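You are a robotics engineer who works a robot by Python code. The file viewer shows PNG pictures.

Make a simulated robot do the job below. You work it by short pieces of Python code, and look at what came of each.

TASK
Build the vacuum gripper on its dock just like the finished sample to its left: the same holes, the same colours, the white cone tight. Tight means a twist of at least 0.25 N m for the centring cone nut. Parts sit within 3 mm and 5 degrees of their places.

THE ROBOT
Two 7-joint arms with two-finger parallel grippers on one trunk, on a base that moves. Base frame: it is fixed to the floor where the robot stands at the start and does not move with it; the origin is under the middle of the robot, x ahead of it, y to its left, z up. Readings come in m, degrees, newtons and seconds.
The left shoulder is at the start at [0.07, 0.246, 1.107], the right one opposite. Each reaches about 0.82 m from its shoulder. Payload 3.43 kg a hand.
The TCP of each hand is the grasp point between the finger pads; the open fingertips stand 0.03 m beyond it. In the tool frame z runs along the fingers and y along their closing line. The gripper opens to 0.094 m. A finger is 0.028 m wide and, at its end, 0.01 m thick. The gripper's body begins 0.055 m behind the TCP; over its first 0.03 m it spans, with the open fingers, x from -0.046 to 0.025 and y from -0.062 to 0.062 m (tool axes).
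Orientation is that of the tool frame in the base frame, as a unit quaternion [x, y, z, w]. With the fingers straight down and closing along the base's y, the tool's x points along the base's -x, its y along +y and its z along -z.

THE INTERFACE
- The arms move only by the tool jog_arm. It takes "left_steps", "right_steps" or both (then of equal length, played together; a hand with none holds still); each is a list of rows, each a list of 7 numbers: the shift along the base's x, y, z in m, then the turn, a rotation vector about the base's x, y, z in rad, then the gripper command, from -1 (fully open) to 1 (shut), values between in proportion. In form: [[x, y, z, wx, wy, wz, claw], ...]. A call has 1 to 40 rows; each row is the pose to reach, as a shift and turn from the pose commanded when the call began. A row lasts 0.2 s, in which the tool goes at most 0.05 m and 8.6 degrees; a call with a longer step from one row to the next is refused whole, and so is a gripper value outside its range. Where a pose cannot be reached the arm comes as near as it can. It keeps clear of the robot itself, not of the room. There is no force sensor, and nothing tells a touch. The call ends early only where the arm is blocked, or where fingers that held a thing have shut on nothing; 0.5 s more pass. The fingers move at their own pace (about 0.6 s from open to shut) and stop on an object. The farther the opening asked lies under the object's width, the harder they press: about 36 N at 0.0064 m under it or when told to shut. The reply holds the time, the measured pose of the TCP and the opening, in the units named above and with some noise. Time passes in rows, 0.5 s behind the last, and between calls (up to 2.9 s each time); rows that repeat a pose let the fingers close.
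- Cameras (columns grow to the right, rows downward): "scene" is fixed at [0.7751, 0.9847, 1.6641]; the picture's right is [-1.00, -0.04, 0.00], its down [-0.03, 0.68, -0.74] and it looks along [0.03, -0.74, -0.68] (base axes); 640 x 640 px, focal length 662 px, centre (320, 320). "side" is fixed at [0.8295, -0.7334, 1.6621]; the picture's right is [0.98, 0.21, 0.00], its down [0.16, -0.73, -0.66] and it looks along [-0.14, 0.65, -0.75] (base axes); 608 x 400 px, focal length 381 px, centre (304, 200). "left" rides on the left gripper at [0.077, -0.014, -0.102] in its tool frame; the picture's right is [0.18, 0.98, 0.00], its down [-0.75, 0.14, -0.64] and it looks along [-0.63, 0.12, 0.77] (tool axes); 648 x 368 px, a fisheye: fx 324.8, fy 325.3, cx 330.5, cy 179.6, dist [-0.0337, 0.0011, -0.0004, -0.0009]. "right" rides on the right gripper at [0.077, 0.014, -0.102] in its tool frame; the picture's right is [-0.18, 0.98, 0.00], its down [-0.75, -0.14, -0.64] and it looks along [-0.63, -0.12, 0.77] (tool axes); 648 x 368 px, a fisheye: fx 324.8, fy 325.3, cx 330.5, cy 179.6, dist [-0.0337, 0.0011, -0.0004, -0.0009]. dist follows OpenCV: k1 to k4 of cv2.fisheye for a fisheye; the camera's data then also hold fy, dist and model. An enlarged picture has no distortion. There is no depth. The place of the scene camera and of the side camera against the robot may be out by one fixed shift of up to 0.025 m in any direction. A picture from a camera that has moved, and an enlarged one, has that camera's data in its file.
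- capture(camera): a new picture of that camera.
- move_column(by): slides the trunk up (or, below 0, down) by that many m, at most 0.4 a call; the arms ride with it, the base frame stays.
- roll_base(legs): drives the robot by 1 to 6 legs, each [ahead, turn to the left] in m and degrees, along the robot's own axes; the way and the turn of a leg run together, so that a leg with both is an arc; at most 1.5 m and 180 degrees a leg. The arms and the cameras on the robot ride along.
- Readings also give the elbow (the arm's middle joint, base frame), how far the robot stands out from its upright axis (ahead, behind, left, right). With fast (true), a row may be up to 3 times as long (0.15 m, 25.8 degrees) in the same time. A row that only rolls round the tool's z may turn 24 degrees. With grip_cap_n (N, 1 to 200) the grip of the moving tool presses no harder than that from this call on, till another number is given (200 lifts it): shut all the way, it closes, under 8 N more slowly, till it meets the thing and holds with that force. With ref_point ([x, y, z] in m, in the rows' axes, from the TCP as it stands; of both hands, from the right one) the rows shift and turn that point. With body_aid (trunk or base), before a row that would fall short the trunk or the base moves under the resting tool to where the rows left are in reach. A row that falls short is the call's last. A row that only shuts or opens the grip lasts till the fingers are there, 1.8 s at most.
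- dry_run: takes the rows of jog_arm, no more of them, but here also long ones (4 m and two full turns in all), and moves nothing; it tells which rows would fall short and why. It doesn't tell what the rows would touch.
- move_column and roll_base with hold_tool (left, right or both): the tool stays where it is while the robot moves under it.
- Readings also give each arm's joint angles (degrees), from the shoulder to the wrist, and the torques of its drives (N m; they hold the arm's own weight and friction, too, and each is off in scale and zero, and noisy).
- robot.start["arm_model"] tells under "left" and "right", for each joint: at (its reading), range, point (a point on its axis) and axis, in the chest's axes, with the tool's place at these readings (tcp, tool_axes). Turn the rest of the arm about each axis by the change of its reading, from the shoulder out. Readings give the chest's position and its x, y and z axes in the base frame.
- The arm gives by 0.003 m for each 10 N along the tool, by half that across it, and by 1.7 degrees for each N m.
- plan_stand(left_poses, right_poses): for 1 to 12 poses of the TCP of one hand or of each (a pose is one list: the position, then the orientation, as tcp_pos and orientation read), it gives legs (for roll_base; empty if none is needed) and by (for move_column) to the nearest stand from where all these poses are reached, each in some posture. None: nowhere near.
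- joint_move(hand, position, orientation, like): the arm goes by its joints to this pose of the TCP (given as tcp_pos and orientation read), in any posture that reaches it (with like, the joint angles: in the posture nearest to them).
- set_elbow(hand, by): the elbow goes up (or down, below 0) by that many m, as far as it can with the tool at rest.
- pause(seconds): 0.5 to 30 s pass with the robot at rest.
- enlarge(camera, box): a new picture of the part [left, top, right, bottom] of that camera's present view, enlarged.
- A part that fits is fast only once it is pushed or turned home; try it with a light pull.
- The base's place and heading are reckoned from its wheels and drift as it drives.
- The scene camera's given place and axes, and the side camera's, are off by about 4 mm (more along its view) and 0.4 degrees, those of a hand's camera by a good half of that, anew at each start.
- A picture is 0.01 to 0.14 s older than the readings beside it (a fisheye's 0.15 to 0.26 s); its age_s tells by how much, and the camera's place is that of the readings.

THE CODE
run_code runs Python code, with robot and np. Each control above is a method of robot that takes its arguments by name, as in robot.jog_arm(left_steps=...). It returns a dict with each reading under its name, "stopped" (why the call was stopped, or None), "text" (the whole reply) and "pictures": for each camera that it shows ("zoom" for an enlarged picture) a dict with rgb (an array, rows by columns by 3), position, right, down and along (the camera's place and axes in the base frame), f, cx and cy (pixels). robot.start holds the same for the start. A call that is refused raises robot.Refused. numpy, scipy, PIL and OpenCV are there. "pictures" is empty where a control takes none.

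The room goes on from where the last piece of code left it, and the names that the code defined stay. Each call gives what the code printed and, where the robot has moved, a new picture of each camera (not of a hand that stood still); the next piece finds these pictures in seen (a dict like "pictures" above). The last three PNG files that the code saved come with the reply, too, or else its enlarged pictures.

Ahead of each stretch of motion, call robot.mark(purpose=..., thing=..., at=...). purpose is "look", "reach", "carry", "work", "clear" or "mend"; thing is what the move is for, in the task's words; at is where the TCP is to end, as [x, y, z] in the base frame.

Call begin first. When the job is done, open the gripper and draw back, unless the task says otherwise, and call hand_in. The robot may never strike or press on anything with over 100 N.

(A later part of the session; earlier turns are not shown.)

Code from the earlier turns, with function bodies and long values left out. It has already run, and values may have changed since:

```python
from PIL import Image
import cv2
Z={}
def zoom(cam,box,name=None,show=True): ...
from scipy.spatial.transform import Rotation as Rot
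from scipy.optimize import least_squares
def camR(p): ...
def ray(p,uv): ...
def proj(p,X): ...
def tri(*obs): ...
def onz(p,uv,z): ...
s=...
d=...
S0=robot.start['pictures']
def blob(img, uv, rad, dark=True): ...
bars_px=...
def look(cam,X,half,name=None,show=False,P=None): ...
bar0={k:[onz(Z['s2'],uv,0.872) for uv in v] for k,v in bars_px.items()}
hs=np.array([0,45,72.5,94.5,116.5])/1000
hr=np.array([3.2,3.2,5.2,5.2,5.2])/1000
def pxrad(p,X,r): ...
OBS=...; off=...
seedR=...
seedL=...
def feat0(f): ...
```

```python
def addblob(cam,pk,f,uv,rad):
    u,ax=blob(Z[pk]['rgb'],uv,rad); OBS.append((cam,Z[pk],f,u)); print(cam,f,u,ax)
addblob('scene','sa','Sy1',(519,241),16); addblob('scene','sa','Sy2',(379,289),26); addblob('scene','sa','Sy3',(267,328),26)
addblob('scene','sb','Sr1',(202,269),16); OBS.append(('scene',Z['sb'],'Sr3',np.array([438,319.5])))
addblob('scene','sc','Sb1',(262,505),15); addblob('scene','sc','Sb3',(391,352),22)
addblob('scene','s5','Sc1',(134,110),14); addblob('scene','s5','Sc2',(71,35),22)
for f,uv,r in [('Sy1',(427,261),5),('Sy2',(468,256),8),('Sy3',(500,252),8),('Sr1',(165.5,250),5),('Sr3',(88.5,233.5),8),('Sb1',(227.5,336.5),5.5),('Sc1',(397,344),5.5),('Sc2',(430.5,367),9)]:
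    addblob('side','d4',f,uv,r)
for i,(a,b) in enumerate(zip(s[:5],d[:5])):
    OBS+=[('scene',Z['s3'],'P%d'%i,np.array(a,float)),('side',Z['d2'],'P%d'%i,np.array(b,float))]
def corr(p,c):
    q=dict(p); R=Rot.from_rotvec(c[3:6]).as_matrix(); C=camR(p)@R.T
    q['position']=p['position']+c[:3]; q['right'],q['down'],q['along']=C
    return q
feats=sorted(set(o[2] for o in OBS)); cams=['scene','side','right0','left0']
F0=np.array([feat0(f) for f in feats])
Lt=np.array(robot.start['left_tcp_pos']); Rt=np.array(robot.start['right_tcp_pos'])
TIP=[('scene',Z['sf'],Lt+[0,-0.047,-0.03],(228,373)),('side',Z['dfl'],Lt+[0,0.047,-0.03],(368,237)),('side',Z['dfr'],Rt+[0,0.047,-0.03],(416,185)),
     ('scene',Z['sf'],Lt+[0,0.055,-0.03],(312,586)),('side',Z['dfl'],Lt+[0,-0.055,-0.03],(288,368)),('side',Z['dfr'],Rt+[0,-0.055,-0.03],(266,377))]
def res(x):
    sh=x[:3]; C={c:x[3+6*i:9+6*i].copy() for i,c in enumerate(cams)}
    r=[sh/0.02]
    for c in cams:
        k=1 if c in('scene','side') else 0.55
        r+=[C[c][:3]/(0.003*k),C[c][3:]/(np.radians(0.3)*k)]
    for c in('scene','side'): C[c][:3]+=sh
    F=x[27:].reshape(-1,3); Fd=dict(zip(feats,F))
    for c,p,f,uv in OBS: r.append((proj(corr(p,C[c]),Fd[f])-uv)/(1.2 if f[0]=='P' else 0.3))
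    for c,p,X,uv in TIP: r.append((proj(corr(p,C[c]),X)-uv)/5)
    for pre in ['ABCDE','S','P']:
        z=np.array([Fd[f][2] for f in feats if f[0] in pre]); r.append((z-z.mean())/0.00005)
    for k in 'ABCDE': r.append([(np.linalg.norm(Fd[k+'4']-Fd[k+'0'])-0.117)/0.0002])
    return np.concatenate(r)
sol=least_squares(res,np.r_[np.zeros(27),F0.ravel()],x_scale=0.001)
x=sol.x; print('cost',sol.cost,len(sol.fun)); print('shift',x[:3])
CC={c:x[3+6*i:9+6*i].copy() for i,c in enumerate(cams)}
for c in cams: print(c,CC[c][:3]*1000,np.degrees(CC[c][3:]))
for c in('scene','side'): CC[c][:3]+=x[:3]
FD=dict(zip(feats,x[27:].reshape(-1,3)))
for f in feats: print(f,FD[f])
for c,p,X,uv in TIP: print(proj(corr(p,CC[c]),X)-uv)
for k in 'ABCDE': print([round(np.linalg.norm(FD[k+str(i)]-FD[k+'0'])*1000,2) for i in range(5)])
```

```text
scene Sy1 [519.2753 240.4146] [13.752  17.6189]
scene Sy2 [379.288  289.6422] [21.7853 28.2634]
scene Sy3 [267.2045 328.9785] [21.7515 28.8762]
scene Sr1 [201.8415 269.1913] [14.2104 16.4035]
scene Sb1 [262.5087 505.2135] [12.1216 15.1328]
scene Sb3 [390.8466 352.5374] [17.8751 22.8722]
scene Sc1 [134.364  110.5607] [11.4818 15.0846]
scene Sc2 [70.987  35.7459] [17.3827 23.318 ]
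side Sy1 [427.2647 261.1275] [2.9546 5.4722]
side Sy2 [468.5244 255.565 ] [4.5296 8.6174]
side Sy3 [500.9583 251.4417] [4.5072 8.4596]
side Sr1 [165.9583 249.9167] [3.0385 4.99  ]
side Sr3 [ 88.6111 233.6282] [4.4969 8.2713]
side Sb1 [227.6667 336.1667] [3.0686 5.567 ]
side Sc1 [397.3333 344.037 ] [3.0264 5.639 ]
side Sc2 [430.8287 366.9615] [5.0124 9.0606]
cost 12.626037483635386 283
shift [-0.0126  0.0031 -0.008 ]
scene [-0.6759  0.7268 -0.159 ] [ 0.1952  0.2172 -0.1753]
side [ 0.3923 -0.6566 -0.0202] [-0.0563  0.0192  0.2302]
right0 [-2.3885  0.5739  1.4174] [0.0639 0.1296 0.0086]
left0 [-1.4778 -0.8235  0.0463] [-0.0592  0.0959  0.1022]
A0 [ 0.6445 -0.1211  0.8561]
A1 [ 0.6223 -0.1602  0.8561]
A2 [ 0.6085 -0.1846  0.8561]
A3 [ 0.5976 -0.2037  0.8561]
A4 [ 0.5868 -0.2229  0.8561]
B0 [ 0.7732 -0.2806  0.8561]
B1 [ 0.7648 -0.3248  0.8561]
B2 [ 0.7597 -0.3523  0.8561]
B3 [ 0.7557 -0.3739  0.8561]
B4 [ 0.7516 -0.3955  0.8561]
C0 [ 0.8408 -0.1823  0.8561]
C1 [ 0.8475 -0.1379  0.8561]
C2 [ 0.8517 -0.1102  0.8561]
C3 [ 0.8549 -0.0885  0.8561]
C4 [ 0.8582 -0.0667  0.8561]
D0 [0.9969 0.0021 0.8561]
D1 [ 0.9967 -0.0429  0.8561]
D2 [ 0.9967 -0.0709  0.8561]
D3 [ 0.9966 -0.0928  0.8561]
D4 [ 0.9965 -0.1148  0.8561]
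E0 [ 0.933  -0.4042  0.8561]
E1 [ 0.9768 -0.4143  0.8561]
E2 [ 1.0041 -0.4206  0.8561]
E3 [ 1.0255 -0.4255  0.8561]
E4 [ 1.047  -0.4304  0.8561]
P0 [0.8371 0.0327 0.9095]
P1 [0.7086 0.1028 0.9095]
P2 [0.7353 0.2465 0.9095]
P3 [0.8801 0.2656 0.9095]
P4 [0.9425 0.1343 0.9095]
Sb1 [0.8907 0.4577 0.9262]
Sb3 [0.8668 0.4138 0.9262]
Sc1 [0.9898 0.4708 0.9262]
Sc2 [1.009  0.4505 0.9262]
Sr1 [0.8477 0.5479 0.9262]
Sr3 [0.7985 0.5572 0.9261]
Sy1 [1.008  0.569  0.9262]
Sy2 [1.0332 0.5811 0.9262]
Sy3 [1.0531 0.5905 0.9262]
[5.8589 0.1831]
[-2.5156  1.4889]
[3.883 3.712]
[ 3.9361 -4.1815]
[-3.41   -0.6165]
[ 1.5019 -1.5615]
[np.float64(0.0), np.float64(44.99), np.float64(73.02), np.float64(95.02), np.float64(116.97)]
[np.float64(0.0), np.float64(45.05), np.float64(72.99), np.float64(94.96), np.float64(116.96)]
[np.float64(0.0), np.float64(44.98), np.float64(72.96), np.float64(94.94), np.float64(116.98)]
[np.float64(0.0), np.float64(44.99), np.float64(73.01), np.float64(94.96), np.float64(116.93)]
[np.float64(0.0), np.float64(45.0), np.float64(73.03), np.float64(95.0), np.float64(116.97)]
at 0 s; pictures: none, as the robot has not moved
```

```python
def cam0(c): return corr(S0[c],CC[c])
def lk(cam,X,half=None,name=None,show=False):
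    half=half or (53 if cam=='scene' else 50)
    p=look(cam,X,half,None,False,P=cam0(cam)); p['cam']=cam
    q=corr(p,CC[cam]); q['raw']=p
    if name:
        Z[name]=q
        if show: Image.fromarray(q['rgb']).save(name+'.png')
    return q
lk('scene',[0.89,-0.2,0.88],None,'rs',True); lk('side',[0.905,-0.14,0.88],None,'rd1',True); lk('side',[0.875,-0.31,0.88],None,'rd2',True)
```

```text
at 0 s; pictures: rs.png, rd1.png, rd2.png
```

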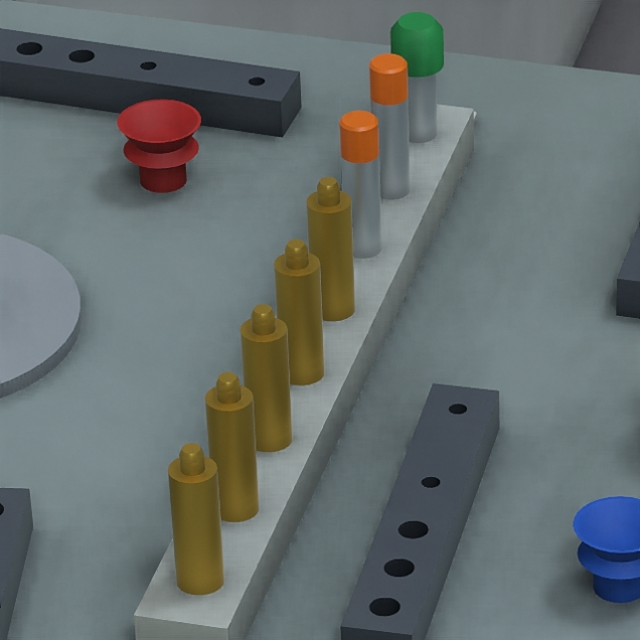

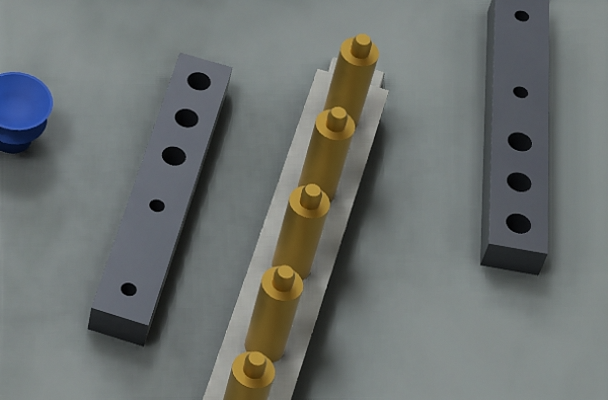

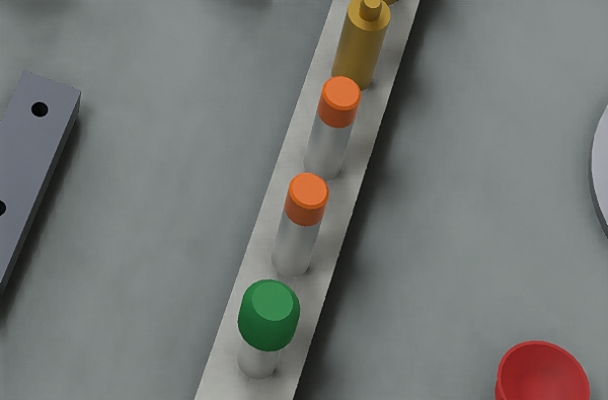

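```python
for k in ['s1','s2','s3','s4','s5','sa','sb','sc','sd','sf']+['bs'+b for b in 'ABCDE']: Z[k+'c']=corr(Z[k],CC['scene'])
for k in ['d1','d2','d3','d4']+['bd'+b for b in 'ABCDE']: Z[k+'c']=corr(Z[k],CC['side'])
print('stem tops')
for a,b in [((191.5,450),(363,40)),((228.5,378),(339,113)),((262.5,310),(313,190.5)),((296,244),(285,272)),((328.5,181),(256.5,359))]:
    print(tri((Z['rs'],a),(Z['rd1'],b)))
for a,b in [((359,121),(341,92)),((388,63),(308.5,189)),((417,23),(272.5,301))]:
    print(tri((Z['rs'],a),(Z['rd2'],b)))
# bar corners
zb=0.8561
print('barA top corners',[onz(Z['bsAc'],uv,zb) for uv in [(193,415),(256,437),(438,232),(379,213)]])
def zat(p,uv,xy):
    o,d=ray(p,uv); t=((np.asarray(xy)[:2]-o[:2])@d[:2])/(d[:2]@d[:2]); return o+t*d
print('bar bottom',zat(Z['bsAc'],(253,474),onz(Z['bsAc'],(256,437),zb)),zat(Z['bsAc'],(190,452),onz(Z['bsAc'],(193,415),zb)))
u=(FD['A4']-FD['A0']);u/=np.linalg.norm(u);n=np.cross([0,0,1],u)
for uv in [(193,415),(256,437),(438,232),(379,213)]:
    q=onz(Z['bsAc'],uv,zb)-FD['A0'];print(q@u,q@n)
print('sample bar bottom',zat(Z['sbc'],(592,446),onz(Z['sbc'],(594,405),0.9262)))
for a,b in zip(s[5:],d[5:]): print(tri((Z['s3c'],a),(Z['d2c'],b)))
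lk('scene',[1.02,-0.26,0.86],None,'ds',True); lk('side',[1.02,-0.25,0.86],None,'dd',True); lk('scene',[0.74,-0.14,0.86],None,'cs',True); lk('side',[0.75,-0.14,0.86],None,'cd',False)
```

```text
stem tops
(array([ 0.92  , -0.0754,  0.9106]), [0.0, 0.0])
(array([ 0.9124, -0.1167,  0.9109]), [0.14, 0.14])
(array([ 0.9048, -0.158 ,  0.9108]), [0.05, 0.05])
(array([ 0.897 , -0.1993,  0.911 ]), [0.2, 0.2])
(array([ 0.8893, -0.2408,  0.9111]), [0.04, 0.04])
(array([ 0.8816, -0.2817,  0.9115]), [0.15, 0.15])
(array([ 0.874 , -0.3228,  0.9118]), [0.23, 0.23])
(array([ 0.8664, -0.364 ,  0.9056]), [0.0, 0.0])
barA top corners [array([ 0.6617, -0.1142,  0.8561]), array([ 0.6411, -0.1027,  0.8561]), array([ 0.5701, -0.229 ,  0.8561]), array([ 0.5903, -0.2403,  0.8561])]
bar bottom [ 0.6407 -0.1027  0.8407] [ 0.6616 -0.1142  0.8406]
-0.014476657108682747 0.011544020501798797
-0.014276711956591165 -0.01209034277429215
0.13059472693312485 -0.01154876606174221
0.13042499970560234 0.011635843789838002
sample bar bottom [0.7665 0.5749 0.9101]
(array([0.8208, 0.1561, 0.9579]), [0.02, 0.02])
(array([0.8792, 0.0942, 0.9226]), [0.22, 0.22])
(array([0.7802, 0.0812, 0.9225]), [0.19, 0.19])
(array([0.8483, 0.1269, 0.9229]), [0.2, 0.2])
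(array([0.8017, 0.1205, 0.9227]), [0.2, 0.2])
(array([0.8567, 0.1734, 0.9228]), [0.29, 0.29])
(array([0.7816, 0.1636, 0.9228]), [0.21, 0.21])
(array([0.8972, 0.1924, 0.9228]), [0.07, 0.07])
(array([0.7374, 0.1713, 0.9226]), [0.25, 0.25])
(array([0.8157, 0.1951, 0.9226]), [0.18, 0.18])
(array([0.8097, 0.2401, 0.9228]), [0.03, 0.03])
at 0 s; pictures: ds.png, dd.png, cs.png
```

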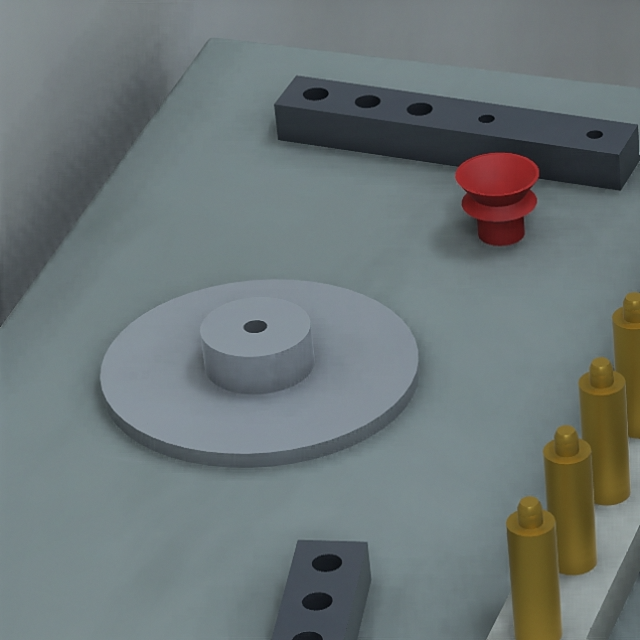

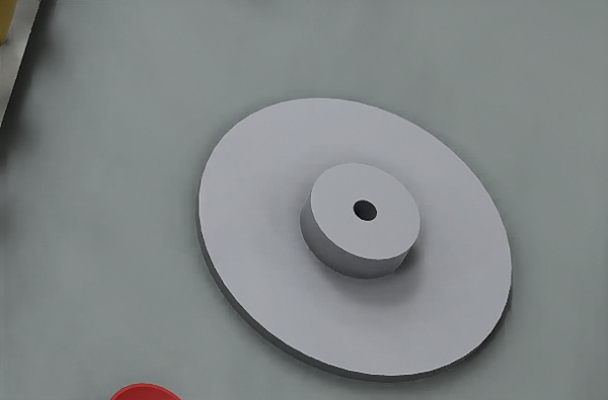

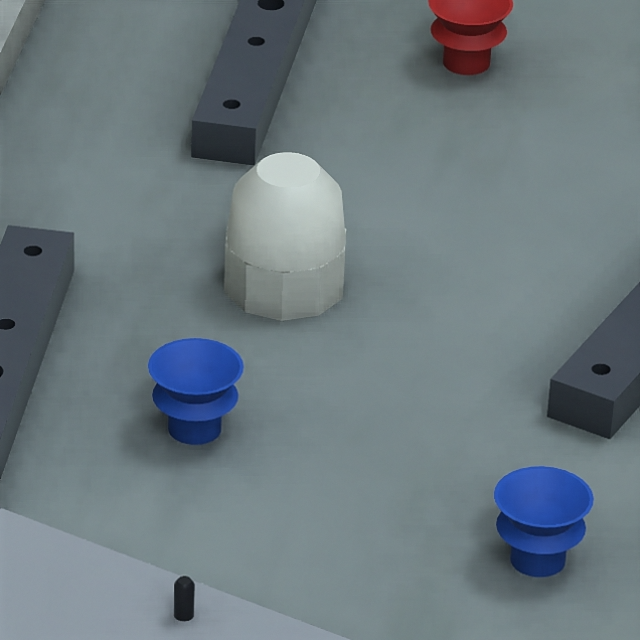

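```python
from scipy.ndimage import map_coordinates
def circ(c,r,ang): 
    return np.asarray(c)+r*np.stack([np.cos(ang),np.sin(ang),0*ang],-1)
def arc(p,c,kind,n=40):
    a0=np.arctan2(*(p['position']-np.asarray(c))[[1,0]])
    if kind=='all': return a0+np.linspace(0,2*np.pi,n*2,endpoint=False)
    if kind=='near': return a0+np.radians(np.linspace(-75,75,n))
    if kind=='far': return a0+np.pi+np.radians(np.linspace(-95,95,n))
    return a0+np.radians(np.linspace(kind[0],kind[1],n))
def sm(p):
    if '_sm' not in p: p['_sm']=cv2.GaussianBlur(p['rgb'].astype(np.float32),(0,0),0.9)
    return p['_sm']
def edge(p,uv,nrm,w):
    I=sm(p); t=np.arange(-w-1,w+1.01,0.5)
    pts=uv[:,None,:]+nrm[:,None,:]*t[None,:,None]
    v=np.stack([map_coordinates(I[...,c],[pts[...,1]-0.5,pts[...,0]-0.5],order=1,mode='nearest') for c in range(3)],-1)
    g=np.linalg.norm(v[:,2:]-v[:,:-2],axis=-1); tt=t[1:-1]
    i=np.clip(np.argmax(g[:,1:-1],1)+1,1,len(tt)-2); k=np.arange(len(i))
    a,b,c=g[k,i-1],g[k,i],g[k,i+1]
    dt=np.clip(0.5*(a-c)/np.minimum(a-2*b+c,-1e-6),-1,1)*0.5
    return uv+nrm*(tt[i]+dt)[:,None],b
def fitcirc(pics,c,r,kind,free='xyzr',ws=(6,4,2.5,2)):
    v=np.r_[c,r].astype(float); idx=['xyzr'.index(f) for f in free]
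    for w in ws:
        D=[]
        for p in pics:
            an=arc(p,v[:3],kind); uv=proj(p,circ(v[:3],v[3],an)); tg=proj(p,circ(v[:3],v[3],an+1e-3))-uv
            nr=np.stack([tg[:,1],-tg[:,0]],-1); nr/=np.linalg.norm(nr,axis=1)[:,None]
            e,g=edge(p,uv,nr,w); D.append((p,an,nr,e))
        def f(y):
            vv=v.copy(); vv[idx]=y
            return np.concatenate([((proj(p,circ(vv[:3],vv[3],an))-e)*nr).sum(1) for p,an,nr,e in D])
        so=least_squares(f,v[idx],loss='cauchy',f_scale=0.5,x_scale=1e-3); v[idx]=so.x
    return v,round(float(np.median(np.abs(so.fun))),2)
def draw(p,polys,col=(255,0,255),scale=1,img=None):
    im=img if img is not None else cv2.resize(p['rgb'],None,fx=scale,fy=scale,interpolation=cv2.INTER_CUBIC)
    for P in polys:
        uv=proj(p,np.asarray(P))*scale-0.5
        cv2.polylines(im,[np.round(uv*16).astype(np.int32)],False,col,1,cv2.LINE_AA,4)
    return im
AN=np.linspace(0,2*np.pi,49)
def save(im,n): Image.fromarray(im).save(n+'.png')
cups_px={'b1':(356,291),'b2':(483,339),'r1':(456.5,158),'y':(563,166),'r2':(187.5,143)}
CUP={}
for k,uv in cups_px.items():
    X=onz(Z['s2c'],uv,0.868)
    ps=lk('scene',X,None,'cups'+k); pd=lk('side',X,None,'cupd'+k)
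    v,e=fitcirc([ps,pd],X,0.016,'far',ws=(9,6,4,2)); CUP[k]=v[:3]; print(k,v,e)
X=tri((Z['ds'],(255,326.5)),(Z['dd'],(365.5,210)));print(X)
v,e=fitcirc([Z['ds'],Z['dd']],X[0],0.0045,'all',ws=(3,2,2));print('disc hole',v,e);DISC=v[:3]
print('hub',fitcirc([Z['ds'],Z['dd']],DISC,0.02,'near'))
print('plate top',fitcirc([Z['ds'],Z['dd']],DISC-[0,0,0.016],0.06,'far',ws=(9,6,4,2)))
print('plate top',fitcirc([Z['ds'],Z['dd']],DISC-[0,0,0.016],0.06,'all',ws=(9,6,4,2)))
CONE=onz(Z['cs'],(289,170),0.888)
v,e=fitcirc([Z['cs'],Z['cd']],CONE,0.011,'far',ws=(9,6,4,2));print('cone top',v,e)
save(Z['cd']['rgb'],'a'); save(Z['cupdr2']['rgb'],'b')
```

```text
b1 [ 0.7814 -0.1027  0.8661  0.016 ] 0.1
b2 [ 0.6676 -0.037   0.8661  0.0159] 0.07
r1 [ 0.6848 -0.3354  0.8686  0.0159] 0.19
y [ 0.5758 -0.3273  0.8662  0.016 ] 0.07
r2 [ 0.9652 -0.3554  0.8662  0.0159] 0.1
(array([ 1.0421, -0.2507,  0.8623]), [0.02, 0.02])
disc hole [ 1.042  -0.2509  0.8621  0.0043] 0.07
hub (array([ 1.042 , -0.2509,  0.8621,  0.02  ]), 0.09)
plate top (array([ 1.042 , -0.2509,  0.8462,  0.0579]), 0.1)
plate top (array([ 1.042 , -0.2509,  0.8461,  0.0579]), 0.1)
cone top [ 0.7521 -0.1883  0.8886  0.011 ] 0.26
at 0 s; pictures: a.png, b.png
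```

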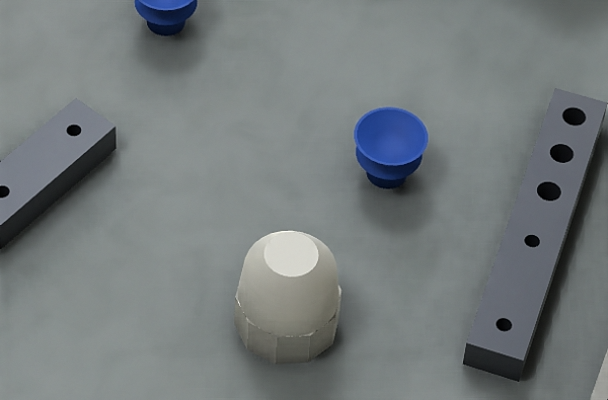

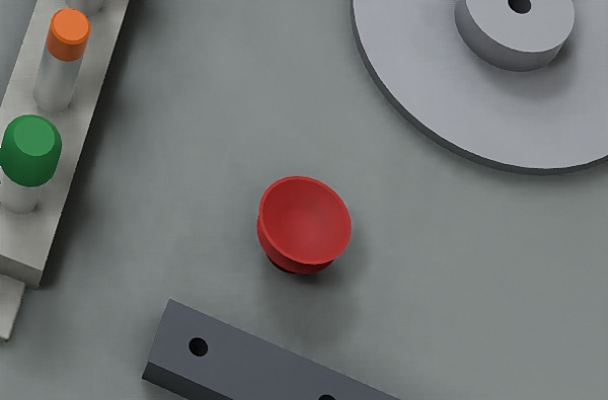

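```python
ZT=0.8401
X=onz(Z['cupsr1'],proj(Z['cupsr1'],CUP['r1']),0.8661)
best=None
for dx in(-.002,0,.002):
  for dy in(-.002,0,.002):
    v,e=fitcirc([Z['cupsr1'],Z['cupdr1']],X+[dx,dy,0],0.016,'far',free='xy',ws=(6,4,2))
    if best is None or e<best[1]: best=(v,e)
print(best); CUP['r1']=best[0][:3]
for k in ['b2','y']:
    pp=[Z['cups'+k],Z['cupd'+k]]
    print('neck bottom',fitcirc(pp,np.r_[CUP[k][:2],ZT],0.009,'near',free='r'))
    print('bellows',fitcirc(pp,np.r_[CUP[k][:2],ZT+0.013],0.0145,'near',free='zr'))
# stems
RK=[[0.92,-0.0754],[0.9124,-0.1167],[0.9048,-0.158],[0.897,-0.1993],[0.8893,-0.2408],[0.8816,-0.2817],[0.874,-0.3228],[0.8664,-0.364]]
for i in range(5):
    print('shoulder',fitcirc([Z['rs'],Z['rd1']],RK[i]+[0.902],0.008,'near',ws=(4,3,2)),'bottom',fitcirc([Z['rs']],RK[i]+[0.856],0.008,'near',free='xzr'))
for i in (5,6):
    print('cap bottom',fitcirc([Z['rs'],Z['rd2']],RK[i]+[0.898],0.007,'near',ws=(6,3,2)),'bottom',fitcirc([Z['rs'],Z['rd2']],RK[i]+[0.856],0.007,'near'))
print('green',fitcirc([Z['rs'],Z['rd2']],RK[7]+[0.888],0.010,'near',ws=(6,3,2)),'bottom',fitcirc([Z['rs'],Z['rd2']],RK[7]+[0.856],0.007,'near'))
# sample
SC=np.mean([FD[a]-(FD[b]-FD[a])/np.linalg.norm(FD[b]-FD[a])*0.085 for a,b in [('Sy1','Sy3'),('Sr1','Sr3'),('Sb1','Sb3'),('Sc1','Sc2')]],0); print('sample centre',SC)
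for f in FD:
    if f[0]=='S': q=FD[f]-SC; print(f,np.hypot(*q[:2]),np.degrees(np.arctan2(q[1],q[0])))
for nm,a,b,r in [('yellow',(50,378),(567,142),.016),('red front',(506,323),(140,134),.016),('blue1',(472,117),(182,281),.016),('blue2',(209,157),(491,277),.016),('red left',(306,544),(299,47),.016),('or1',(581,354),(65,147),.006),('or2',(435,179),(218,275),.006),('green',(317,484),(296,115),.006),('cone',(323,287),(326,172),.011)]:
    X,e=tri((Z['s1c'],a),(Z['d4c'],b))
    if r>.01: X=fitcirc([Z['s1c'],Z['d4c']],X,r,'far',ws=(3,2))[0][:3]
    q=X-SC; print(nm,X,e,np.hypot(*q[:2]),np.degrees(np.arctan2(q[1],q[0])))
print('sample disc',fitcirc([Z['s5c'],Z['d4c']],np.r_[SC[:2],0.932],0.058,'near'))
DC=np.mean([FD['P%d'%i] for i in range(5)],0);print('dock',DC,[(np.hypot(*(FD['P%d'%i]-DC)[:2]),(np.degrees(np.arctan2(*(FD['P%d'%i]-DC)[[1,0]]))+36)%72) for i in range(5)])
im=cv2.resize(Z['cupsy']['rgb'][270:420,245:395],None,fx=4.2,fy=4.2,interpolation=cv2.INTER_CUBIC); save(im,'a')
im=cv2.resize(Z['cs']['rgb'][140:340,185:385],None,fx=3.2,fy=3.2,interpolation=cv2.INTER_CUBIC); save(im,'b')
lk('scene',DC+[0,0,0.01],None,'docks',True); lk('side',DC+[0,0,0.01],None,'dockd',False)
```

```text
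(array([ 0.6845, -0.3396,  0.8661,  0.016 ]), 0.08)
neck bottom (array([ 0.6676, -0.037 ,  0.8401,  0.009 ]), 0.15)
bellows (array([ 0.6676, -0.037 ,  0.8538,  0.0143]), 0.13)
neck bottom (array([ 0.5758, -0.3273,  0.8401,  0.0089]), 0.22)
bellows (array([ 0.5758, -0.3273,  0.8541,  0.0144]), 0.09)
shoulder (array([ 0.9202, -0.0754,  0.9033,  0.0082]), 0.16) bottom (array([ 0.9201, -0.0754,  0.8582,  0.0079]), 0.05)
shoulder (array([ 0.9124, -0.1167,  0.9034,  0.0082]), 0.14) bottom (array([ 0.9122, -0.1167,  0.8579,  0.0075]), 0.1)
shoulder (array([ 0.9047, -0.1579,  0.9034,  0.0082]), 0.13) bottom (array([ 0.9041, -0.158 ,  0.8574,  0.0067]), 0.27)
shoulder (array([ 0.8971, -0.1992,  0.9033,  0.0081]), 0.13) bottom (array([ 0.8963, -0.1993,  0.8572,  0.0064]), 0.36)
shoulder (array([ 0.8894, -0.2404,  0.9033,  0.0082]), 0.17) bottom (array([ 0.8885, -0.2408,  0.8571,  0.0062]), 0.35)
cap bottom (array([ 0.8818, -0.2819,  0.8982,  0.007 ]), 0.09) bottom (array([ 0.8821, -0.2816,  0.8585,  0.0074]), 0.4)
cap bottom (array([ 0.8741, -0.3231,  0.8983,  0.0071]), 0.09) bottom (array([ 0.8744, -0.3269,  0.8541,  0.0045]), 0.35)
green (array([ 0.8664, -0.3645,  0.8881,  0.0098]), 0.11) bottom (array([ 0.8663, -0.3647,  0.8577,  0.0066]), 0.22)
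sample centre [0.9312 0.5323 0.9262]
Sb1 0.08484414527603613 -118.53633612572973
Sb3 0.13478681657888986 -118.52286670651854
Sc1 0.0849244138082761 -46.415353799247185
Sc2 0.11287685524768128 -46.416602166107815
Sr1 0.08496053269917662 169.4255346850477
Sr3 0.134987275755071 169.3500314848035
Sy1 0.08506843883823503 25.56274517765297
Sy2 0.11306907783053938 25.56433288469319
Sy3 0.13509074192434412 25.54831917385855
yellow [1.0731 0.5998 0.9975] [0.15, 0.15] 0.15711197027432847 25.455585750048275
red front [0.8203 0.5527 0.9973] [0.17, 0.17] 0.11272411944567402 169.57930287707325
blue1 [0.8563 0.3944 0.9973] [0.36, 0.36] 0.15696517772048155 -118.52402311411745
blue2 [1.0242 0.4346 0.9976] [0.2, 0.2] 0.1348621125038899 -46.432942220444026
red left [0.911  0.6877 0.9972] [0.06, 0.06] 0.15670989385963996 97.42470934579266
or1 [0.7764 0.5608 0.9797] [0.18, 0.18] 0.15742613650035958 169.55146605497634
or2 [0.8772 0.4336 0.9794] [0.56, 0.56] 0.11252331398719824 -118.70753838768069
green [0.9159 0.6442 0.9739] [0.76, 0.76] 0.11291916387721367 97.76887375457292
cone [0.9313 0.5322 0.9964] [0.15, 0.15] 0.00010344996367167836 -42.93386331226259
sample disc (array([0.9313, 0.5324, 0.9323, 0.058 ]), 0.15)
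dock [0.8207 0.1564 0.9095] [(np.float64(0.12473830329300606), np.float64(25.546747821778112)), (np.float64(0.1242263809392467), np.float64(25.543000357732495)), (np.float64(0.12414500578204712), np.float64(25.50186046568939)), (np.float64(0.12431571526882187), np.float64(25.492479945176058)), (np.float64(0.12381100910250473), np.float64(25.732290055997503))]
at 0 s; pictures: a.png, b.png, docks.png
```

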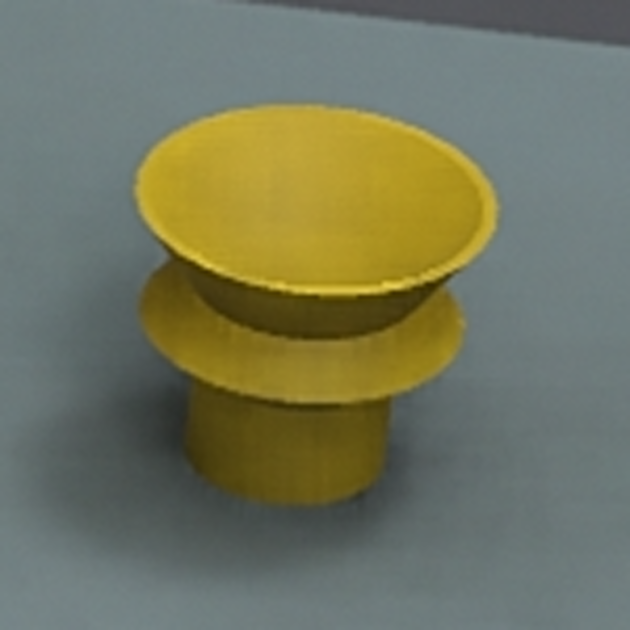

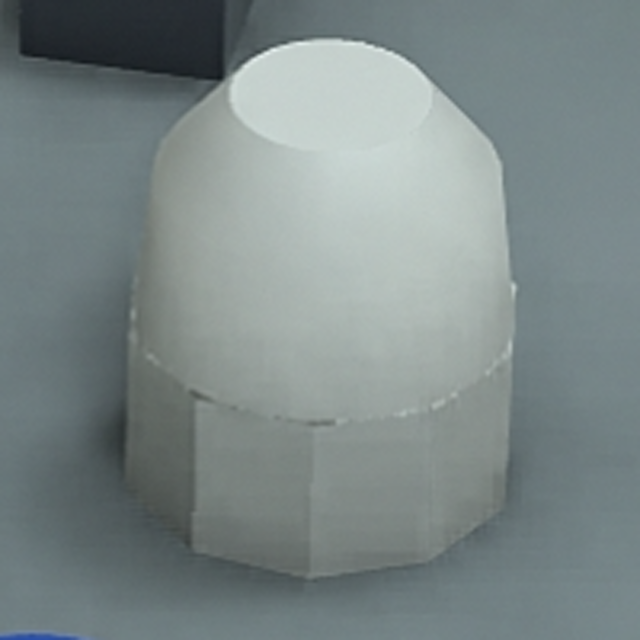

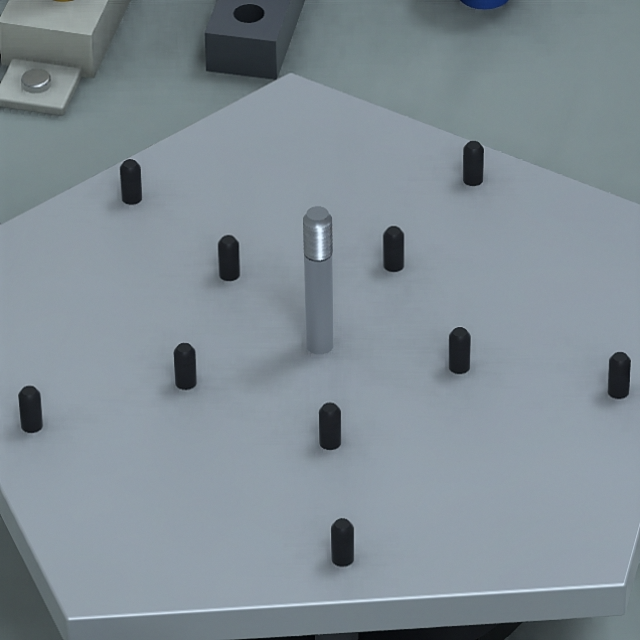

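```python
AM=robot.start['arm_model']
def rod(a,t):
    K=np.array([[0,-a[2],a[1]],[a[2],0,-a[0]],[-a[1],a[0],0]]); return np.eye(3)+np.sin(t)*K+(1-np.cos(t))*K@K
AMn={h:dict(at=np.array(m['at']),rg=np.array(m['range']),P=np.array(m['point']),A=np.array(m['axis'])/np.linalg.norm(m['axis'],axis=1)[:,None],tcp=np.array(m['tcp']),T=np.array(m['tool_axes']).T) for h,m in AM.items()}
def fk(h,q):
    m=AMn[h]; R=np.eye(3); t=np.zeros(3); Ps=[];As=[]
    for i in range(7):
        P=R@m['P'][i]+t; A=R@m['A'][i]; Ps.append(P);As.append(A)
        Q=rod(A,np.radians(q[i]-m['at'][i])); R=Q@R; t=Q@(t-P)+P
    return R@m['tcp']+t,R@m['T'],np.array(Ps),np.array(As)
def Rdown(yaw): return Rot.from_euler('z',yaw,degrees=True).as_matrix()@np.diag([-1.,1,-1])
def ik(h,p,R,q0,it=60,center=0.15):
    m=AMn[h]; q=np.array(q0,float); mid=m['rg'].mean(1); hw=(m['rg'][:,1]-m['rg'][:,0])/2
    for n in range(it):
        x,T,Ps,As=fk(h,q)
        e=np.r_[p-x,0.2*Rot.from_matrix(R@T.T).as_rotvec()]
        J=np.r_[np.cross(As,x-Ps).T,0.2*As.T]
        Ji=J.T@np.linalg.inv(J@J.T+1e-4*np.eye(6))
        s_=(q-mid)/hw
        dq=Ji@e+((np.eye(7)-Ji@J)@(-center*s_**7) if n<it-6 else 0)
        k=np.abs(dq).max(); dq*=min(1,0.35/max(k,1e-9))
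        q=np.clip(q+np.degrees(dq),m['rg'][:,0]+1,m['rg'][:,1]-1)
    x,T,Ps,As=fk(h,q)
    return q,np.linalg.norm(np.r_[p-x,0.2*Rot.from_matrix(R@T.T).as_rotvec()]),Ps
def quat(yaw): return Rot.from_matrix(Rdown(yaw)).as_quat().tolist()
DC=np.array([0.8208,0.1562,0.9101]); ANG=25.5+72*np.arange(5)
def dk(i,r,z): return np.array([DC[0]+r*np.cos(np.radians(ANG[i])),DC[1]+r*np.sin(np.radians(ANG[i])),z])
BAR={k:((FD[k+'0']+FD[k+'4'])/2,np.degrees(np.arctan2(*(FD[k+'4']-FD[k+'0'])[[1,0]]))) for k in 'ABCDE'}
print(BAR)
poses=[list(np.r_[DISC[:2],0.88])+quat(0),list(np.r_[BAR['E'][0][:2],0.872])+quat(-13),list(np.r_[BAR['D'][0][:2],0.872])+quat(90),list(np.r_[BAR['A'][0][:2],0.872])+quat(60),
 list(np.r_[CUP['y'][:2],0.872])+quat(0),list(np.r_[CUP['b2'][:2],0.872])+quat(0),list(dk(0,.157,1.03))+quat(25),list(dk(1,.157,1.03))+quat(97),list(dk(2,.157,0.97))+quat(-10),list(dk(3,.157,0.97))+quat(61)]
poses=[[float(a) for a in p] for p in poses]
r=robot.plan_stand(right_poses=poses); print(r['text'])
Z['bodyc']=corr(Z['body'],CC['side'])
def ony(p,uv,y):
    o,d=ray(p,uv); return o+d*(y-o[1])/d[1]
for y in(-.14,-.17): print([ony(Z['bodyc'],uv,y) for uv in [(112,184),(75,78),(50,175)]],ony(Z['bodyc'],(187,97),-y))
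zoom('side',[0,30,200,200],'body2'); zoom('scene',[480,0,640,160],'body3')
```

```text
{'A': (array([ 0.6157, -0.172 ,  0.8561]), np.float64(-119.5559934045722)), 'B': (array([ 0.7624, -0.338 ,  0.8561]), np.float64(-100.61226717202098)), 'C': (array([ 0.8495, -0.1245,  0.8561]), np.float64(81.4605638986914)), 'D': (array([ 0.9967, -0.0563,  0.8561]), np.float64(-90.21225263047825)), 'E': (array([ 0.99  , -0.4173,  0.8561]), np.float64(-12.94857573198269))}
legs: None
by: None
[array([ 0.0906, -0.14  ,  0.9159]), array([ 0.1476, -0.14  ,  1.1884]), array([-0.0659, -0.14  ,  0.9108])] [0.1371 0.14   0.9558]
[array([ 0.1275, -0.17  ,  0.9533]), array([ 0.1816, -0.17  ,  1.212 ]), array([-0.0211, -0.17  ,  0.9485])] [0.1137 0.17   0.9317]
at 0 s; pictures: scene, side, body2.png, body3.png
```

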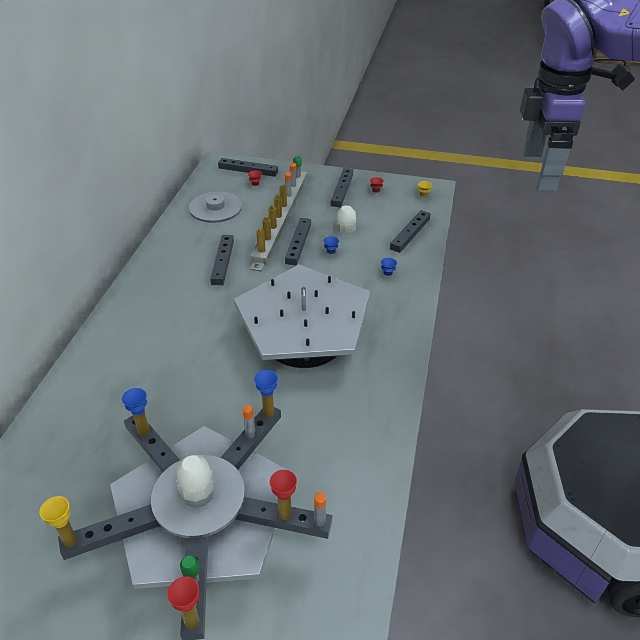

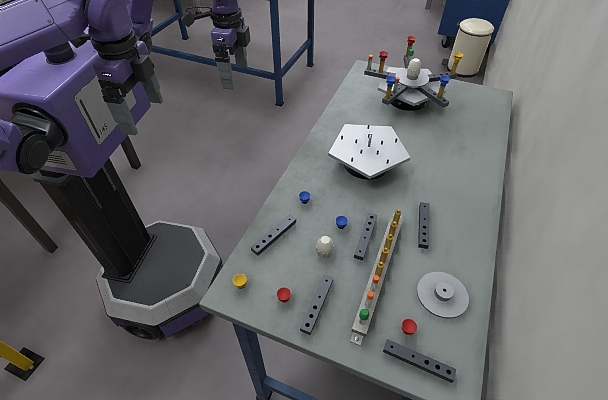

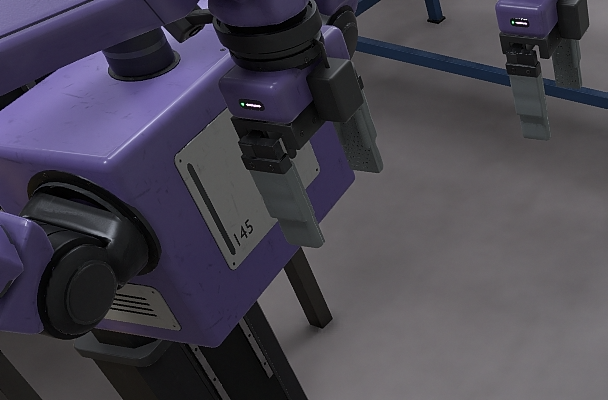

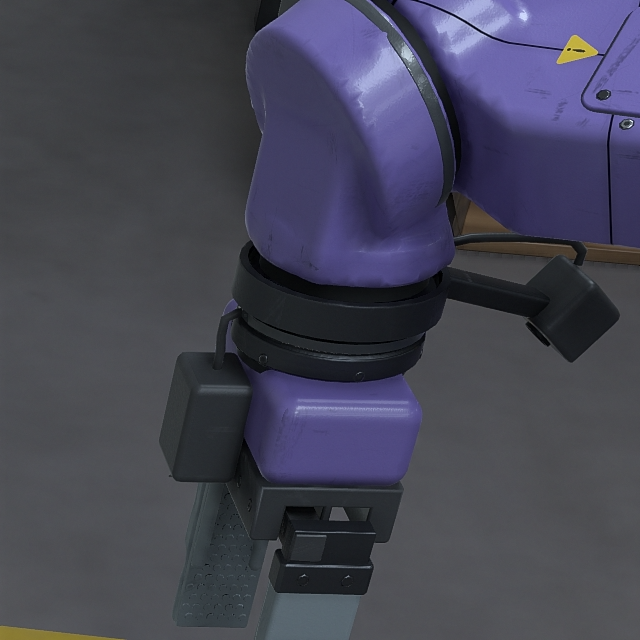

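```python
TU=np.array([np.cos(np.radians(-10.5)),np.sin(np.radians(-10.5)),0]); TV=np.cross([0,0,1],TU)
pts={'disc':np.r_[DISC[:2],.88],'cone':np.array([.7521,-.1883,.875])}
for k in 'ABCDE': pts[k]=np.r_[BAR[k][0][:2],.873]
for k in CUP: pts[k]=np.r_[CUP[k][:2],.873]
pts['rk0']=np.r_[RK[0],.9]; pts['rk7']=np.r_[RK[7],.9]
for i in range(5): pts['d%d'%i]=dk(i,.157,1.0)
pts['dc']=dk(0,0,.98)
for k,p in pts.items(): print(k,round(p@TU,3),round(p@TV,3),end=' | ')
print('edge',np.array([.5,-.393,0])@TU,'leg',np.array([.574,-.357,0])@TU,np.array([.574,-.357,0])@TV)
def tochest(p,st): # st x,y,heading,z
    return Rot.from_euler('z',-st[2],degrees=True).apply(np.asarray(p)-[st[0],st[1],st[3]])
q0=np.array(robot.start['right_joint angles'])
def report(st,keys=None):
    print('stand',st,'u,v',np.r_[st[:2],0]@TU,np.r_[st[:2],0]@TV)
    for k,p in pts.items():
        if keys and k not in keys: continue
        c=tochest(p,st); w=c+[0,0,.19]-[.07,-.246,0]
        q,e,Ps=ik('right',c,Rdown(0),[120,40,45,90,9,-100,60])
        print('  %5s'%k,c.round(3),'reach %.3f'%np.linalg.norm(w),q.round(0),'err %.4f'%e,'elbow',Ps[3].round(2))
report([0.47,0.10,0,1.17])
report([0.42,0.0,15,1.15])
```

```text
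disc 1.07 -0.057 | cone 0.774 -0.048 | A 0.637 -0.057 | B 0.811 -0.193 | C 0.858 0.032 | D 0.99 0.126 | E 1.049 -0.23 | b1 0.787 0.041 | b2 0.663 0.085 | r1 0.735 -0.209 | y 0.626 -0.217 | r2 1.014 -0.174 | rk0 0.918 0.094 | rk7 0.918 -0.2 | d0 0.906 0.395 | d1 0.73 0.452 | d2 0.622 0.303 | d3 0.73 0.154 | d4 0.906 0.211 | dc 0.779 0.303 | edge 0.5632460153003913 leg 0.6294463995424066 -0.24641881036783914
stand [0.47, 0.1, 0, 1.17] u,v 0.4439062540058439 0.18397618773770477
   disc [ 0.572 -0.351 -0.29 ] reach 0.522 [112.  42.  37.  78. -44. -69.  39.] err 0.0000 elbow [ 0.29 -0.43  0.06]
   cone [ 0.282 -0.288 -0.295] reach 0.240 [155.  45.  -8. 143. -87. -41.  78.] err 0.0336 elbow [ 0.18 -0.46  0.17]
      A [ 0.146 -0.272 -0.297] reach 0.134 [ 169.    7.  -22.  143. -125.   -8.  106.] err 0.3078 elbow [ 0.15 -0.29  0.28]
      B [ 0.292 -0.438 -0.297] reach 0.313 [ 113.  119.   52.  132.  -79. -102.   49.] err 0.0000 elbow [-0.03 -0.51 -0.06]
      C [ 0.379 -0.225 -0.297] reach 0.328 [130.  44.  25. 128. -71. -55.  81.] err 0.0000 elbow [ 0.25 -0.44  0.12]
      D [ 0.527 -0.156 -0.297] reach 0.478 [116.  21.  36.  92. -44. -58.  63.] err 0.0000 elbow [ 0.33 -0.33  0.1 ]
      E [ 0.52  -0.517 -0.297] reach 0.536 [112.  63.  38.  74. -48. -74.  22.] err 0.0000 elbow [ 0.22 -0.5   0.04]
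     b1 [ 0.311 -0.203 -0.297] reach 0.268 [133.  42.  23. 141. -82. -52.  96.] err 0.0000 elbow [ 0.25 -0.43  0.13]
     b2 [ 0.198 -0.137 -0.297] reach 0.199 [128.  25.  35. 143. -95. -53. 136.] err 0.1217 elbow [ 0.3  -0.36  0.15]
     r1 [ 0.215 -0.44  -0.297] reach 0.264 [ 87. 132.  67. 142. -83. -88.  38.] err 0.0000 elbow [-0.1  -0.48 -0.  ]
      y [ 0.106 -0.427 -0.297] reach 0.214 [ 30. 146.  84. 143. -96. -32.  19.] err 0.0792 elbow [-0.05 -0.43  0.19]
     r2 [ 0.495 -0.455 -0.297] reach 0.486 [119.  66.  34.  90. -56. -73.  35.] err 0.0000 elbow [ 0.2  -0.5   0.05]
    rk0 [ 0.45  -0.175 -0.27 ] reach 0.395 [127.  31.  34. 113. -54. -57.  73.] err 0.0000 elbow [ 0.29 -0.38  0.13]
    rk7 [ 0.396 -0.464 -0.27 ] reach 0.401 [127.  96.  43. 112. -68. -97.  47.] err 0.0000 elbow [ 0.07 -0.54 -0.02]
     d0 [ 0.493  0.124 -0.17 ] reach 0.562 [109. -10.  67.  64. -33. -92.  94.] err 0.0000 elbow [ 0.34 -0.17  0.08]
     d1 [ 0.33   0.212 -0.17 ] reach 0.527 [109. -20.  79.  77. -40. -93. 120.] err 0.0000 elbow [ 0.32 -0.12  0.08]
     d2 [ 0.196  0.085 -0.17 ] reach 0.355 [138.  -6.  76. 122. -36. -62. 126.] err 0.0000 elbow [ 0.27 -0.19  0.21]
     d3 [ 0.276 -0.082 -0.17 ] reach 0.264 [137.  31.  58. 142. -46. -69. 111.] err 0.0000 elbow [ 0.26 -0.38  0.18]
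     d4 [ 0.459 -0.058 -0.17 ] reach 0.433 [130.  17.  49. 104. -34. -71.  82.] err 0.0000 elbow [ 0.3  -0.31  0.17]
     dc [ 0.351  0.056 -0.19 ] reach 0.413 [129.   2.  60. 109. -37. -66. 104.] err 0.0000 elbow [ 0.3  -0.23  0.17]
stand [0.42, 0.0, 15, 1.15] u,v 0.41296706117686094 0.07653892070670193
   disc [ 0.536 -0.403 -0.27 ] reach 0.498 [118.  55.  36.  86. -49. -74.  39.] err 0.0000 elbow [ 0.24 -0.47  0.07]
   cone [ 0.272 -0.268 -0.275] reach 0.220 [160.  44.  -6. 143. -81. -44.  80.] err 0.0744 elbow [ 0.17 -0.45  0.18]
      A [ 0.144 -0.217 -0.277] reach 0.118 [169.  12.   1. 143. -87. -15.  96.] err 0.3000 elbow [ 0.15 -0.31  0.27]
      B [ 0.243 -0.415 -0.277] reach 0.257 [  99.  127.   63.  143.  -78. -100.   49.] err 0.0009 elbow [-0.08 -0.49 -0.04]
      C [ 0.383 -0.231 -0.277] reach 0.325 [132.  49.  27. 129. -68. -62.  80.] err 0.0000 elbow [ 0.24 -0.46  0.11]
      D [ 0.542 -0.204 -0.277] reach 0.482 [117.  28.  36.  91. -43. -63.  58.] err 0.0000 elbow [ 0.32 -0.37  0.1 ]
      E [ 0.443 -0.551 -0.277] reach 0.489 [125.  85.  38.  89. -61. -87.  28.] err 0.0000 elbow [ 0.12 -0.53  0.01]
     b1 [ 0.323 -0.193 -0.277] reach 0.272 [134.  42.  27. 140. -75. -56.  94.] err 0.0000 elbow [ 0.25 -0.43  0.14]
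     b2 [ 0.23  -0.1   -0.277] reach 0.233 [136.  11.  41. 143. -79. -40. 127.] err 0.0475 elbow [ 0.29 -0.28  0.19]
     r1 [ 0.168 -0.396 -0.277] reach 0.199 [ 60. 144.  82. 143. -86. -68.  34.] err 0.1130 elbow [-0.12 -0.44  0.1 ]
      y [ 0.066 -0.356 -0.277] reach 0.141 [  16.  146.   80.  143. -131.  -19.   42.] err 0.1700 elbow [ 0.   -0.43  0.21]
     r2 [ 0.435 -0.484 -0.277] reach 0.444 [127.  86.  38. 101. -65. -88.  40.] err 0.0000 elbow [ 0.12 -0.53  0.  ]
    rk0 [ 0.463 -0.202 -0.25 ] reach 0.400 [128.  37.  35. 112. -52. -63.  70.] err 0.0000 elbow [ 0.28 -0.41  0.13]
    rk7 [ 0.337 -0.467 -0.25 ] reach 0.352 [ 119.  111.   56.  123.  -67. -110.   50.] err 0.0000 elbow [ 0.01 -0.52 -0.06]
     d0 [ 0.582  0.076 -0.15 ] reach 0.606 [ 105.  -13.   65.   41.  -27. -101.   79.] err 0.0000 elbow [ 0.34 -0.16  0.06]
     d1 [ 0.448  0.203 -0.15 ] reach 0.588 [ 103.  -22.   80.   51.  -39. -104.  105.] err 0.0073 elbow [ 0.32 -0.11  0.05]
     d2 [ 0.286  0.115 -0.15 ] reach 0.422 [131.  -6.  72. 106. -32. -73. 116.] err 0.0000 elbow [ 0.29 -0.19  0.18]
     d3 [ 0.319 -0.067 -0.15 ] reach 0.310 [137.  29.  59. 132. -40. -73. 105.] err 0.0000 elbow [ 0.26 -0.37  0.18]
     d4 [ 0.502 -0.091 -0.15 ] reach 0.461 [130.  20.  48.  96. -31. -77.  75.] err 0.0000 elbow [ 0.3  -0.33  0.16]
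     dc [ 0.428  0.047 -0.17 ] reach 0.463 [126.   3.  58.  96. -31. -73.  93.] err 0.0000 elbow [ 0.31 -0.24  0.16]
at 0 s; pictures: none, as the robot has not moved
```

```python
def stand(u,v,h,z):
    s_=u*TU+v*TV-Rot.from_euler('z',h,degrees=True).apply([.07,-.246,0]); return [s_[0],s_[1],h,z]
def bargrip(k,s=0.0225):
    u=FD[k+'4']-FD[k+'0'];u/=np.linalg.norm(u); return np.r_[(FD[k+'0']+u*s)[:2],.873]
def emu(st,seq):
    rows=[]
    for p,yaw in seq:
        c=tochest(p,st)+[0,0,1.107]
        rows.append([*map(float,c-Rt),0,0,float(np.radians(yaw-st[2])),0])
    try: return robot.dry_run(right_steps=rows)['text']
    except robot.Refused as e: return 'REF '+str(e)
def up(p,z=1.0): return np.r_[p[:2],z]
def pk(p,yaw,z=1.0): return [(up(p,z),yaw),(np.array(p),yaw),(up(p,z),yaw)]
for h in (5,):
    st=stand(.48,0,h,1.107); print(st)
    print(emu(st,pk(dk(2,.0625,.943),-10.5)+pk(bargrip('B'),79.4)+pk(dk(3,.0625,.943),61.5)+pk(bargrip('C'),81.5)+pk(dk(1,.0625,.943),97.5)))
    print(emu(st,pk(bargrip('D'),89.8)+pk(dk(4,.0625,.943),133.5)+pk(bargrip('E'),-12.9)+pk(dk(0,.0625,.943),25.5)+pk(pts['disc'],25)))
    print(emu(st,pk(pts['cone'],90)+pk(dk(0,0,.985),170,1.02)+[(dk(0,0,.985),y) for y in(250,170,90,0,-50)]))
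    print(emu(st,pk(pts['rk7'],79.5,1.05)+pk(dk(2,.157,.97),-10.5,1.05)+pk(dk(3,.157,.97),61.5,1.05)+pk(dk(1,.157,.97),97.5,1.05)+pk(dk(0,.157,.97),25.5,1.05)))
    st=stand(.48,0,h,1.25); print(st)
    print(emu(st,pk(pts['b2'],45,1.05)+pk(dk(3,.157,1.0),61.5,1.05)+pk(pts['r1'],45,1.05)+pk(pts['y'],45,1.05)+pk(dk(0,.157,1.0),25.5,1.05)))
```

```text
[np.float64(0.3807884140483521), np.float64(0.15148994150200257), 5, 1.107]
right hand would fall short: row 13, 14, 15 (row 13: the arm would meet the other arm; short by 0.059 m and 2.0 degrees; the last pose is in reach with the trunk moved by 0.1 m; with body_aid the robot looks for a place from which the rows are in reach)
right hand would fall short: row 10, 11, 12 (row 10: the arm would meet the other arm; short by 0.015 m and 1.0 degrees; another posture of the arm reaches the last pose; with body_aid the robot looks for a place from which the rows are in reach)
every row is in reach
right hand would fall short: row 10, 11, 12, 13, 14, 15 (row 10: the arm would meet the other arm; short by 0.126 m and 15.0 degrees; another posture of the arm reaches the last pose; with body_aid the robot looks for a place from which the rows are in reach)
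[np.float64(0.3807884140483521), np.float64(0.15148994150200257), 5, 1.25]
right hand would fall short: row 1, 2, 3, 4, 10, 11, 12, 13, 14, 15 (row 1: joint 4 at its end (1 is at the shoulder); short by 0.104 m and 12.0 degrees; another posture of the arm reaches the last pose; with body_aid the robot looks for a place from which the rows are in reach)
at 0 s; pictures: scene, side
```

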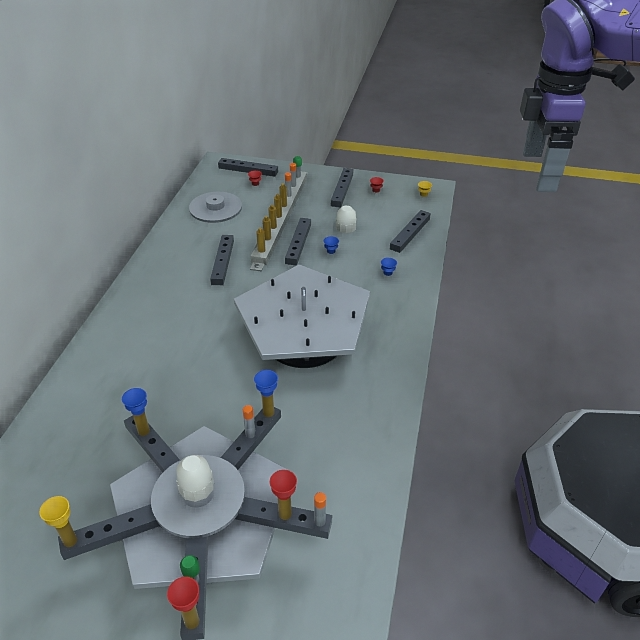

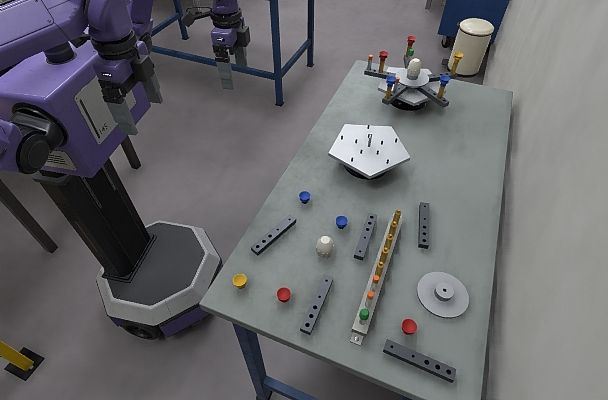

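```python
def claw(w): return float(np.clip(1-2*w/0.094,-1,1))
CMD={'right':[Rt.copy(),Rdown(0),-1.0],'left':[Lt.copy(),Rdown(0),-1.0]}
def yawof(R): return np.degrees(np.arctan2(-R[1,0],-R[0,0]))
def mkrows(hand,wps,blend=0.05,vmax=0.045,acc=0.016,wmax=8.0,vend=None):
    """wps: list of (pos, rotvec from the present commanded orientation, claw). Returns smooth rows."""
    p0,R0,c0=CMD[hand]
    W=[np.r_[0,0,0,0,0,0,c0]]+[np.r_[np.asarray(p)-p0,rv,c] for p,rv,c in wps]
    k=vmax/np.radians(wmax)
    def dist(a,b): return max(np.linalg.norm((a-b)[:3]),k*np.linalg.norm((a-b)[3:6]),1e-9)
    D=[W[0]]
    for i in range(1,len(W)):
        if i<len(W)-1:
            l1,l2=dist(W[i-1],W[i]),dist(W[i],W[i+1]); b=blend[i-1] if np.ndim(blend) else blend
            b1,b2=min(b,l1*0.5),min(b,l2*0.5)
            A=W[i]+(W[i-1]-W[i])*b1/l1; B=W[i]+(W[i+1]-W[i])*b2/l2
            D+=[(1-t)**2*A+2*t*(1-t)*W[i]+t*t*B for t in np.linspace(0,1,21)]
        else: D.append(W[i])
    D=np.array(D); S=np.r_[0,np.cumsum([dist(a,b) for a,b in zip(D[:-1],D[1:])])]; L=S[-1]
    n=1
    while True:
        j=np.arange(n); v=np.minimum(vmax,np.minimum(acc*(j+0.7),acc*(n-1-j)+(vend or acc*0.5)))
        if v.sum()>=L: break
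        n+=1
    s_=np.cumsum(v)/v.sum()*L
    return np.stack([np.interp(s_,S,D[:,i]) for i in range(7)],1)
def zr(deg): return np.array([0,0,np.radians(deg)])
LOG=[]
def jog(right=None,left=None,quiet=False,**kw):
    global LAST
    a={}
    n=max(len(r) for r in (right,left) if r is not None)
    for h,r in(('right',right),('left',left)):
        if r is not None:
            r=np.array(r,float); r=np.r_[r,np.repeat(r[-1:],n-len(r),0)]; r[:,6]=np.clip(r[:,6],-1,1); a[h+'_steps']=r.tolist()
    out=robot.jog_arm(**a,**kw); LAST=out
    for h in('right','left'):
        if h+'_steps' in a:
            r=np.array(a[h+'_steps'][-1]); CMD[h]=[CMD[h][0]+r[:3],Rot.from_rotvec(r[3:6]).as_matrix()@CMD[h][1],r[6]]
    LOG.append(({k:v for k,v in out.items() if k!='pictures'},[np.copy(c) for c in CMD['right']]))
    if out['stopped']: print('STOPPED',out['text'])
    elif not quiet: show(out)
    return out
def show(o):
    R=Rot.from_quat(o['right_orientation']).as_matrix()
    print('t',o['time_s'],'tcp',o['right_tcp_pos'],'err mm',((np.array(o['right_tcp_pos'])-CMD['right'][0])*1000).round(1),'rot',np.degrees(Rot.from_matrix(R@CMD['right'][1].T).as_rotvec()).round(2),'w',o['right_width'],'\n   q',o['right_joint angles'],'tau',o['right_joint torques'])
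gA=bargrip('A')
rr=mkrows('right',[(up(gA,1.02)+[-0.03,0,0],zr(55),claw(0.055)),(up(gA,0.915),zr(60.4),claw(0.05))],blend=0.08)
rl=mkrows('left',[([0.40,0.36,1.15],zr(0),-1),([0.2,0.5,1.11],zr(0),-1)],blend=0.15)
print(len(rr),len(rl))
n=max(len(rr),len(rl)); pad=lambda r:np.r_[r,np.repeat(r[-1:],n-len(r),0)].tolist()
print(robot.dry_run(right_steps=pad(rr),left_steps=pad(rl))['text'])
c=robot.capture(camera='right'); print(c.keys(),c['text'])
```

```text
12 15
left hand would fall short: row 10, 11, 12, 13, 14, 15 (row 10: joint 1, 6 at its end (1 is at the shoulder); short by 0.043 m and 0.0 degrees; another posture of the arm reaches the last pose; with body_aid the robot looks for a place from which the rows are in reach)
dict_keys(['stopped', 'text', 'taken', 'pictures']) taken
at 0 s; pictures: scene, side
```

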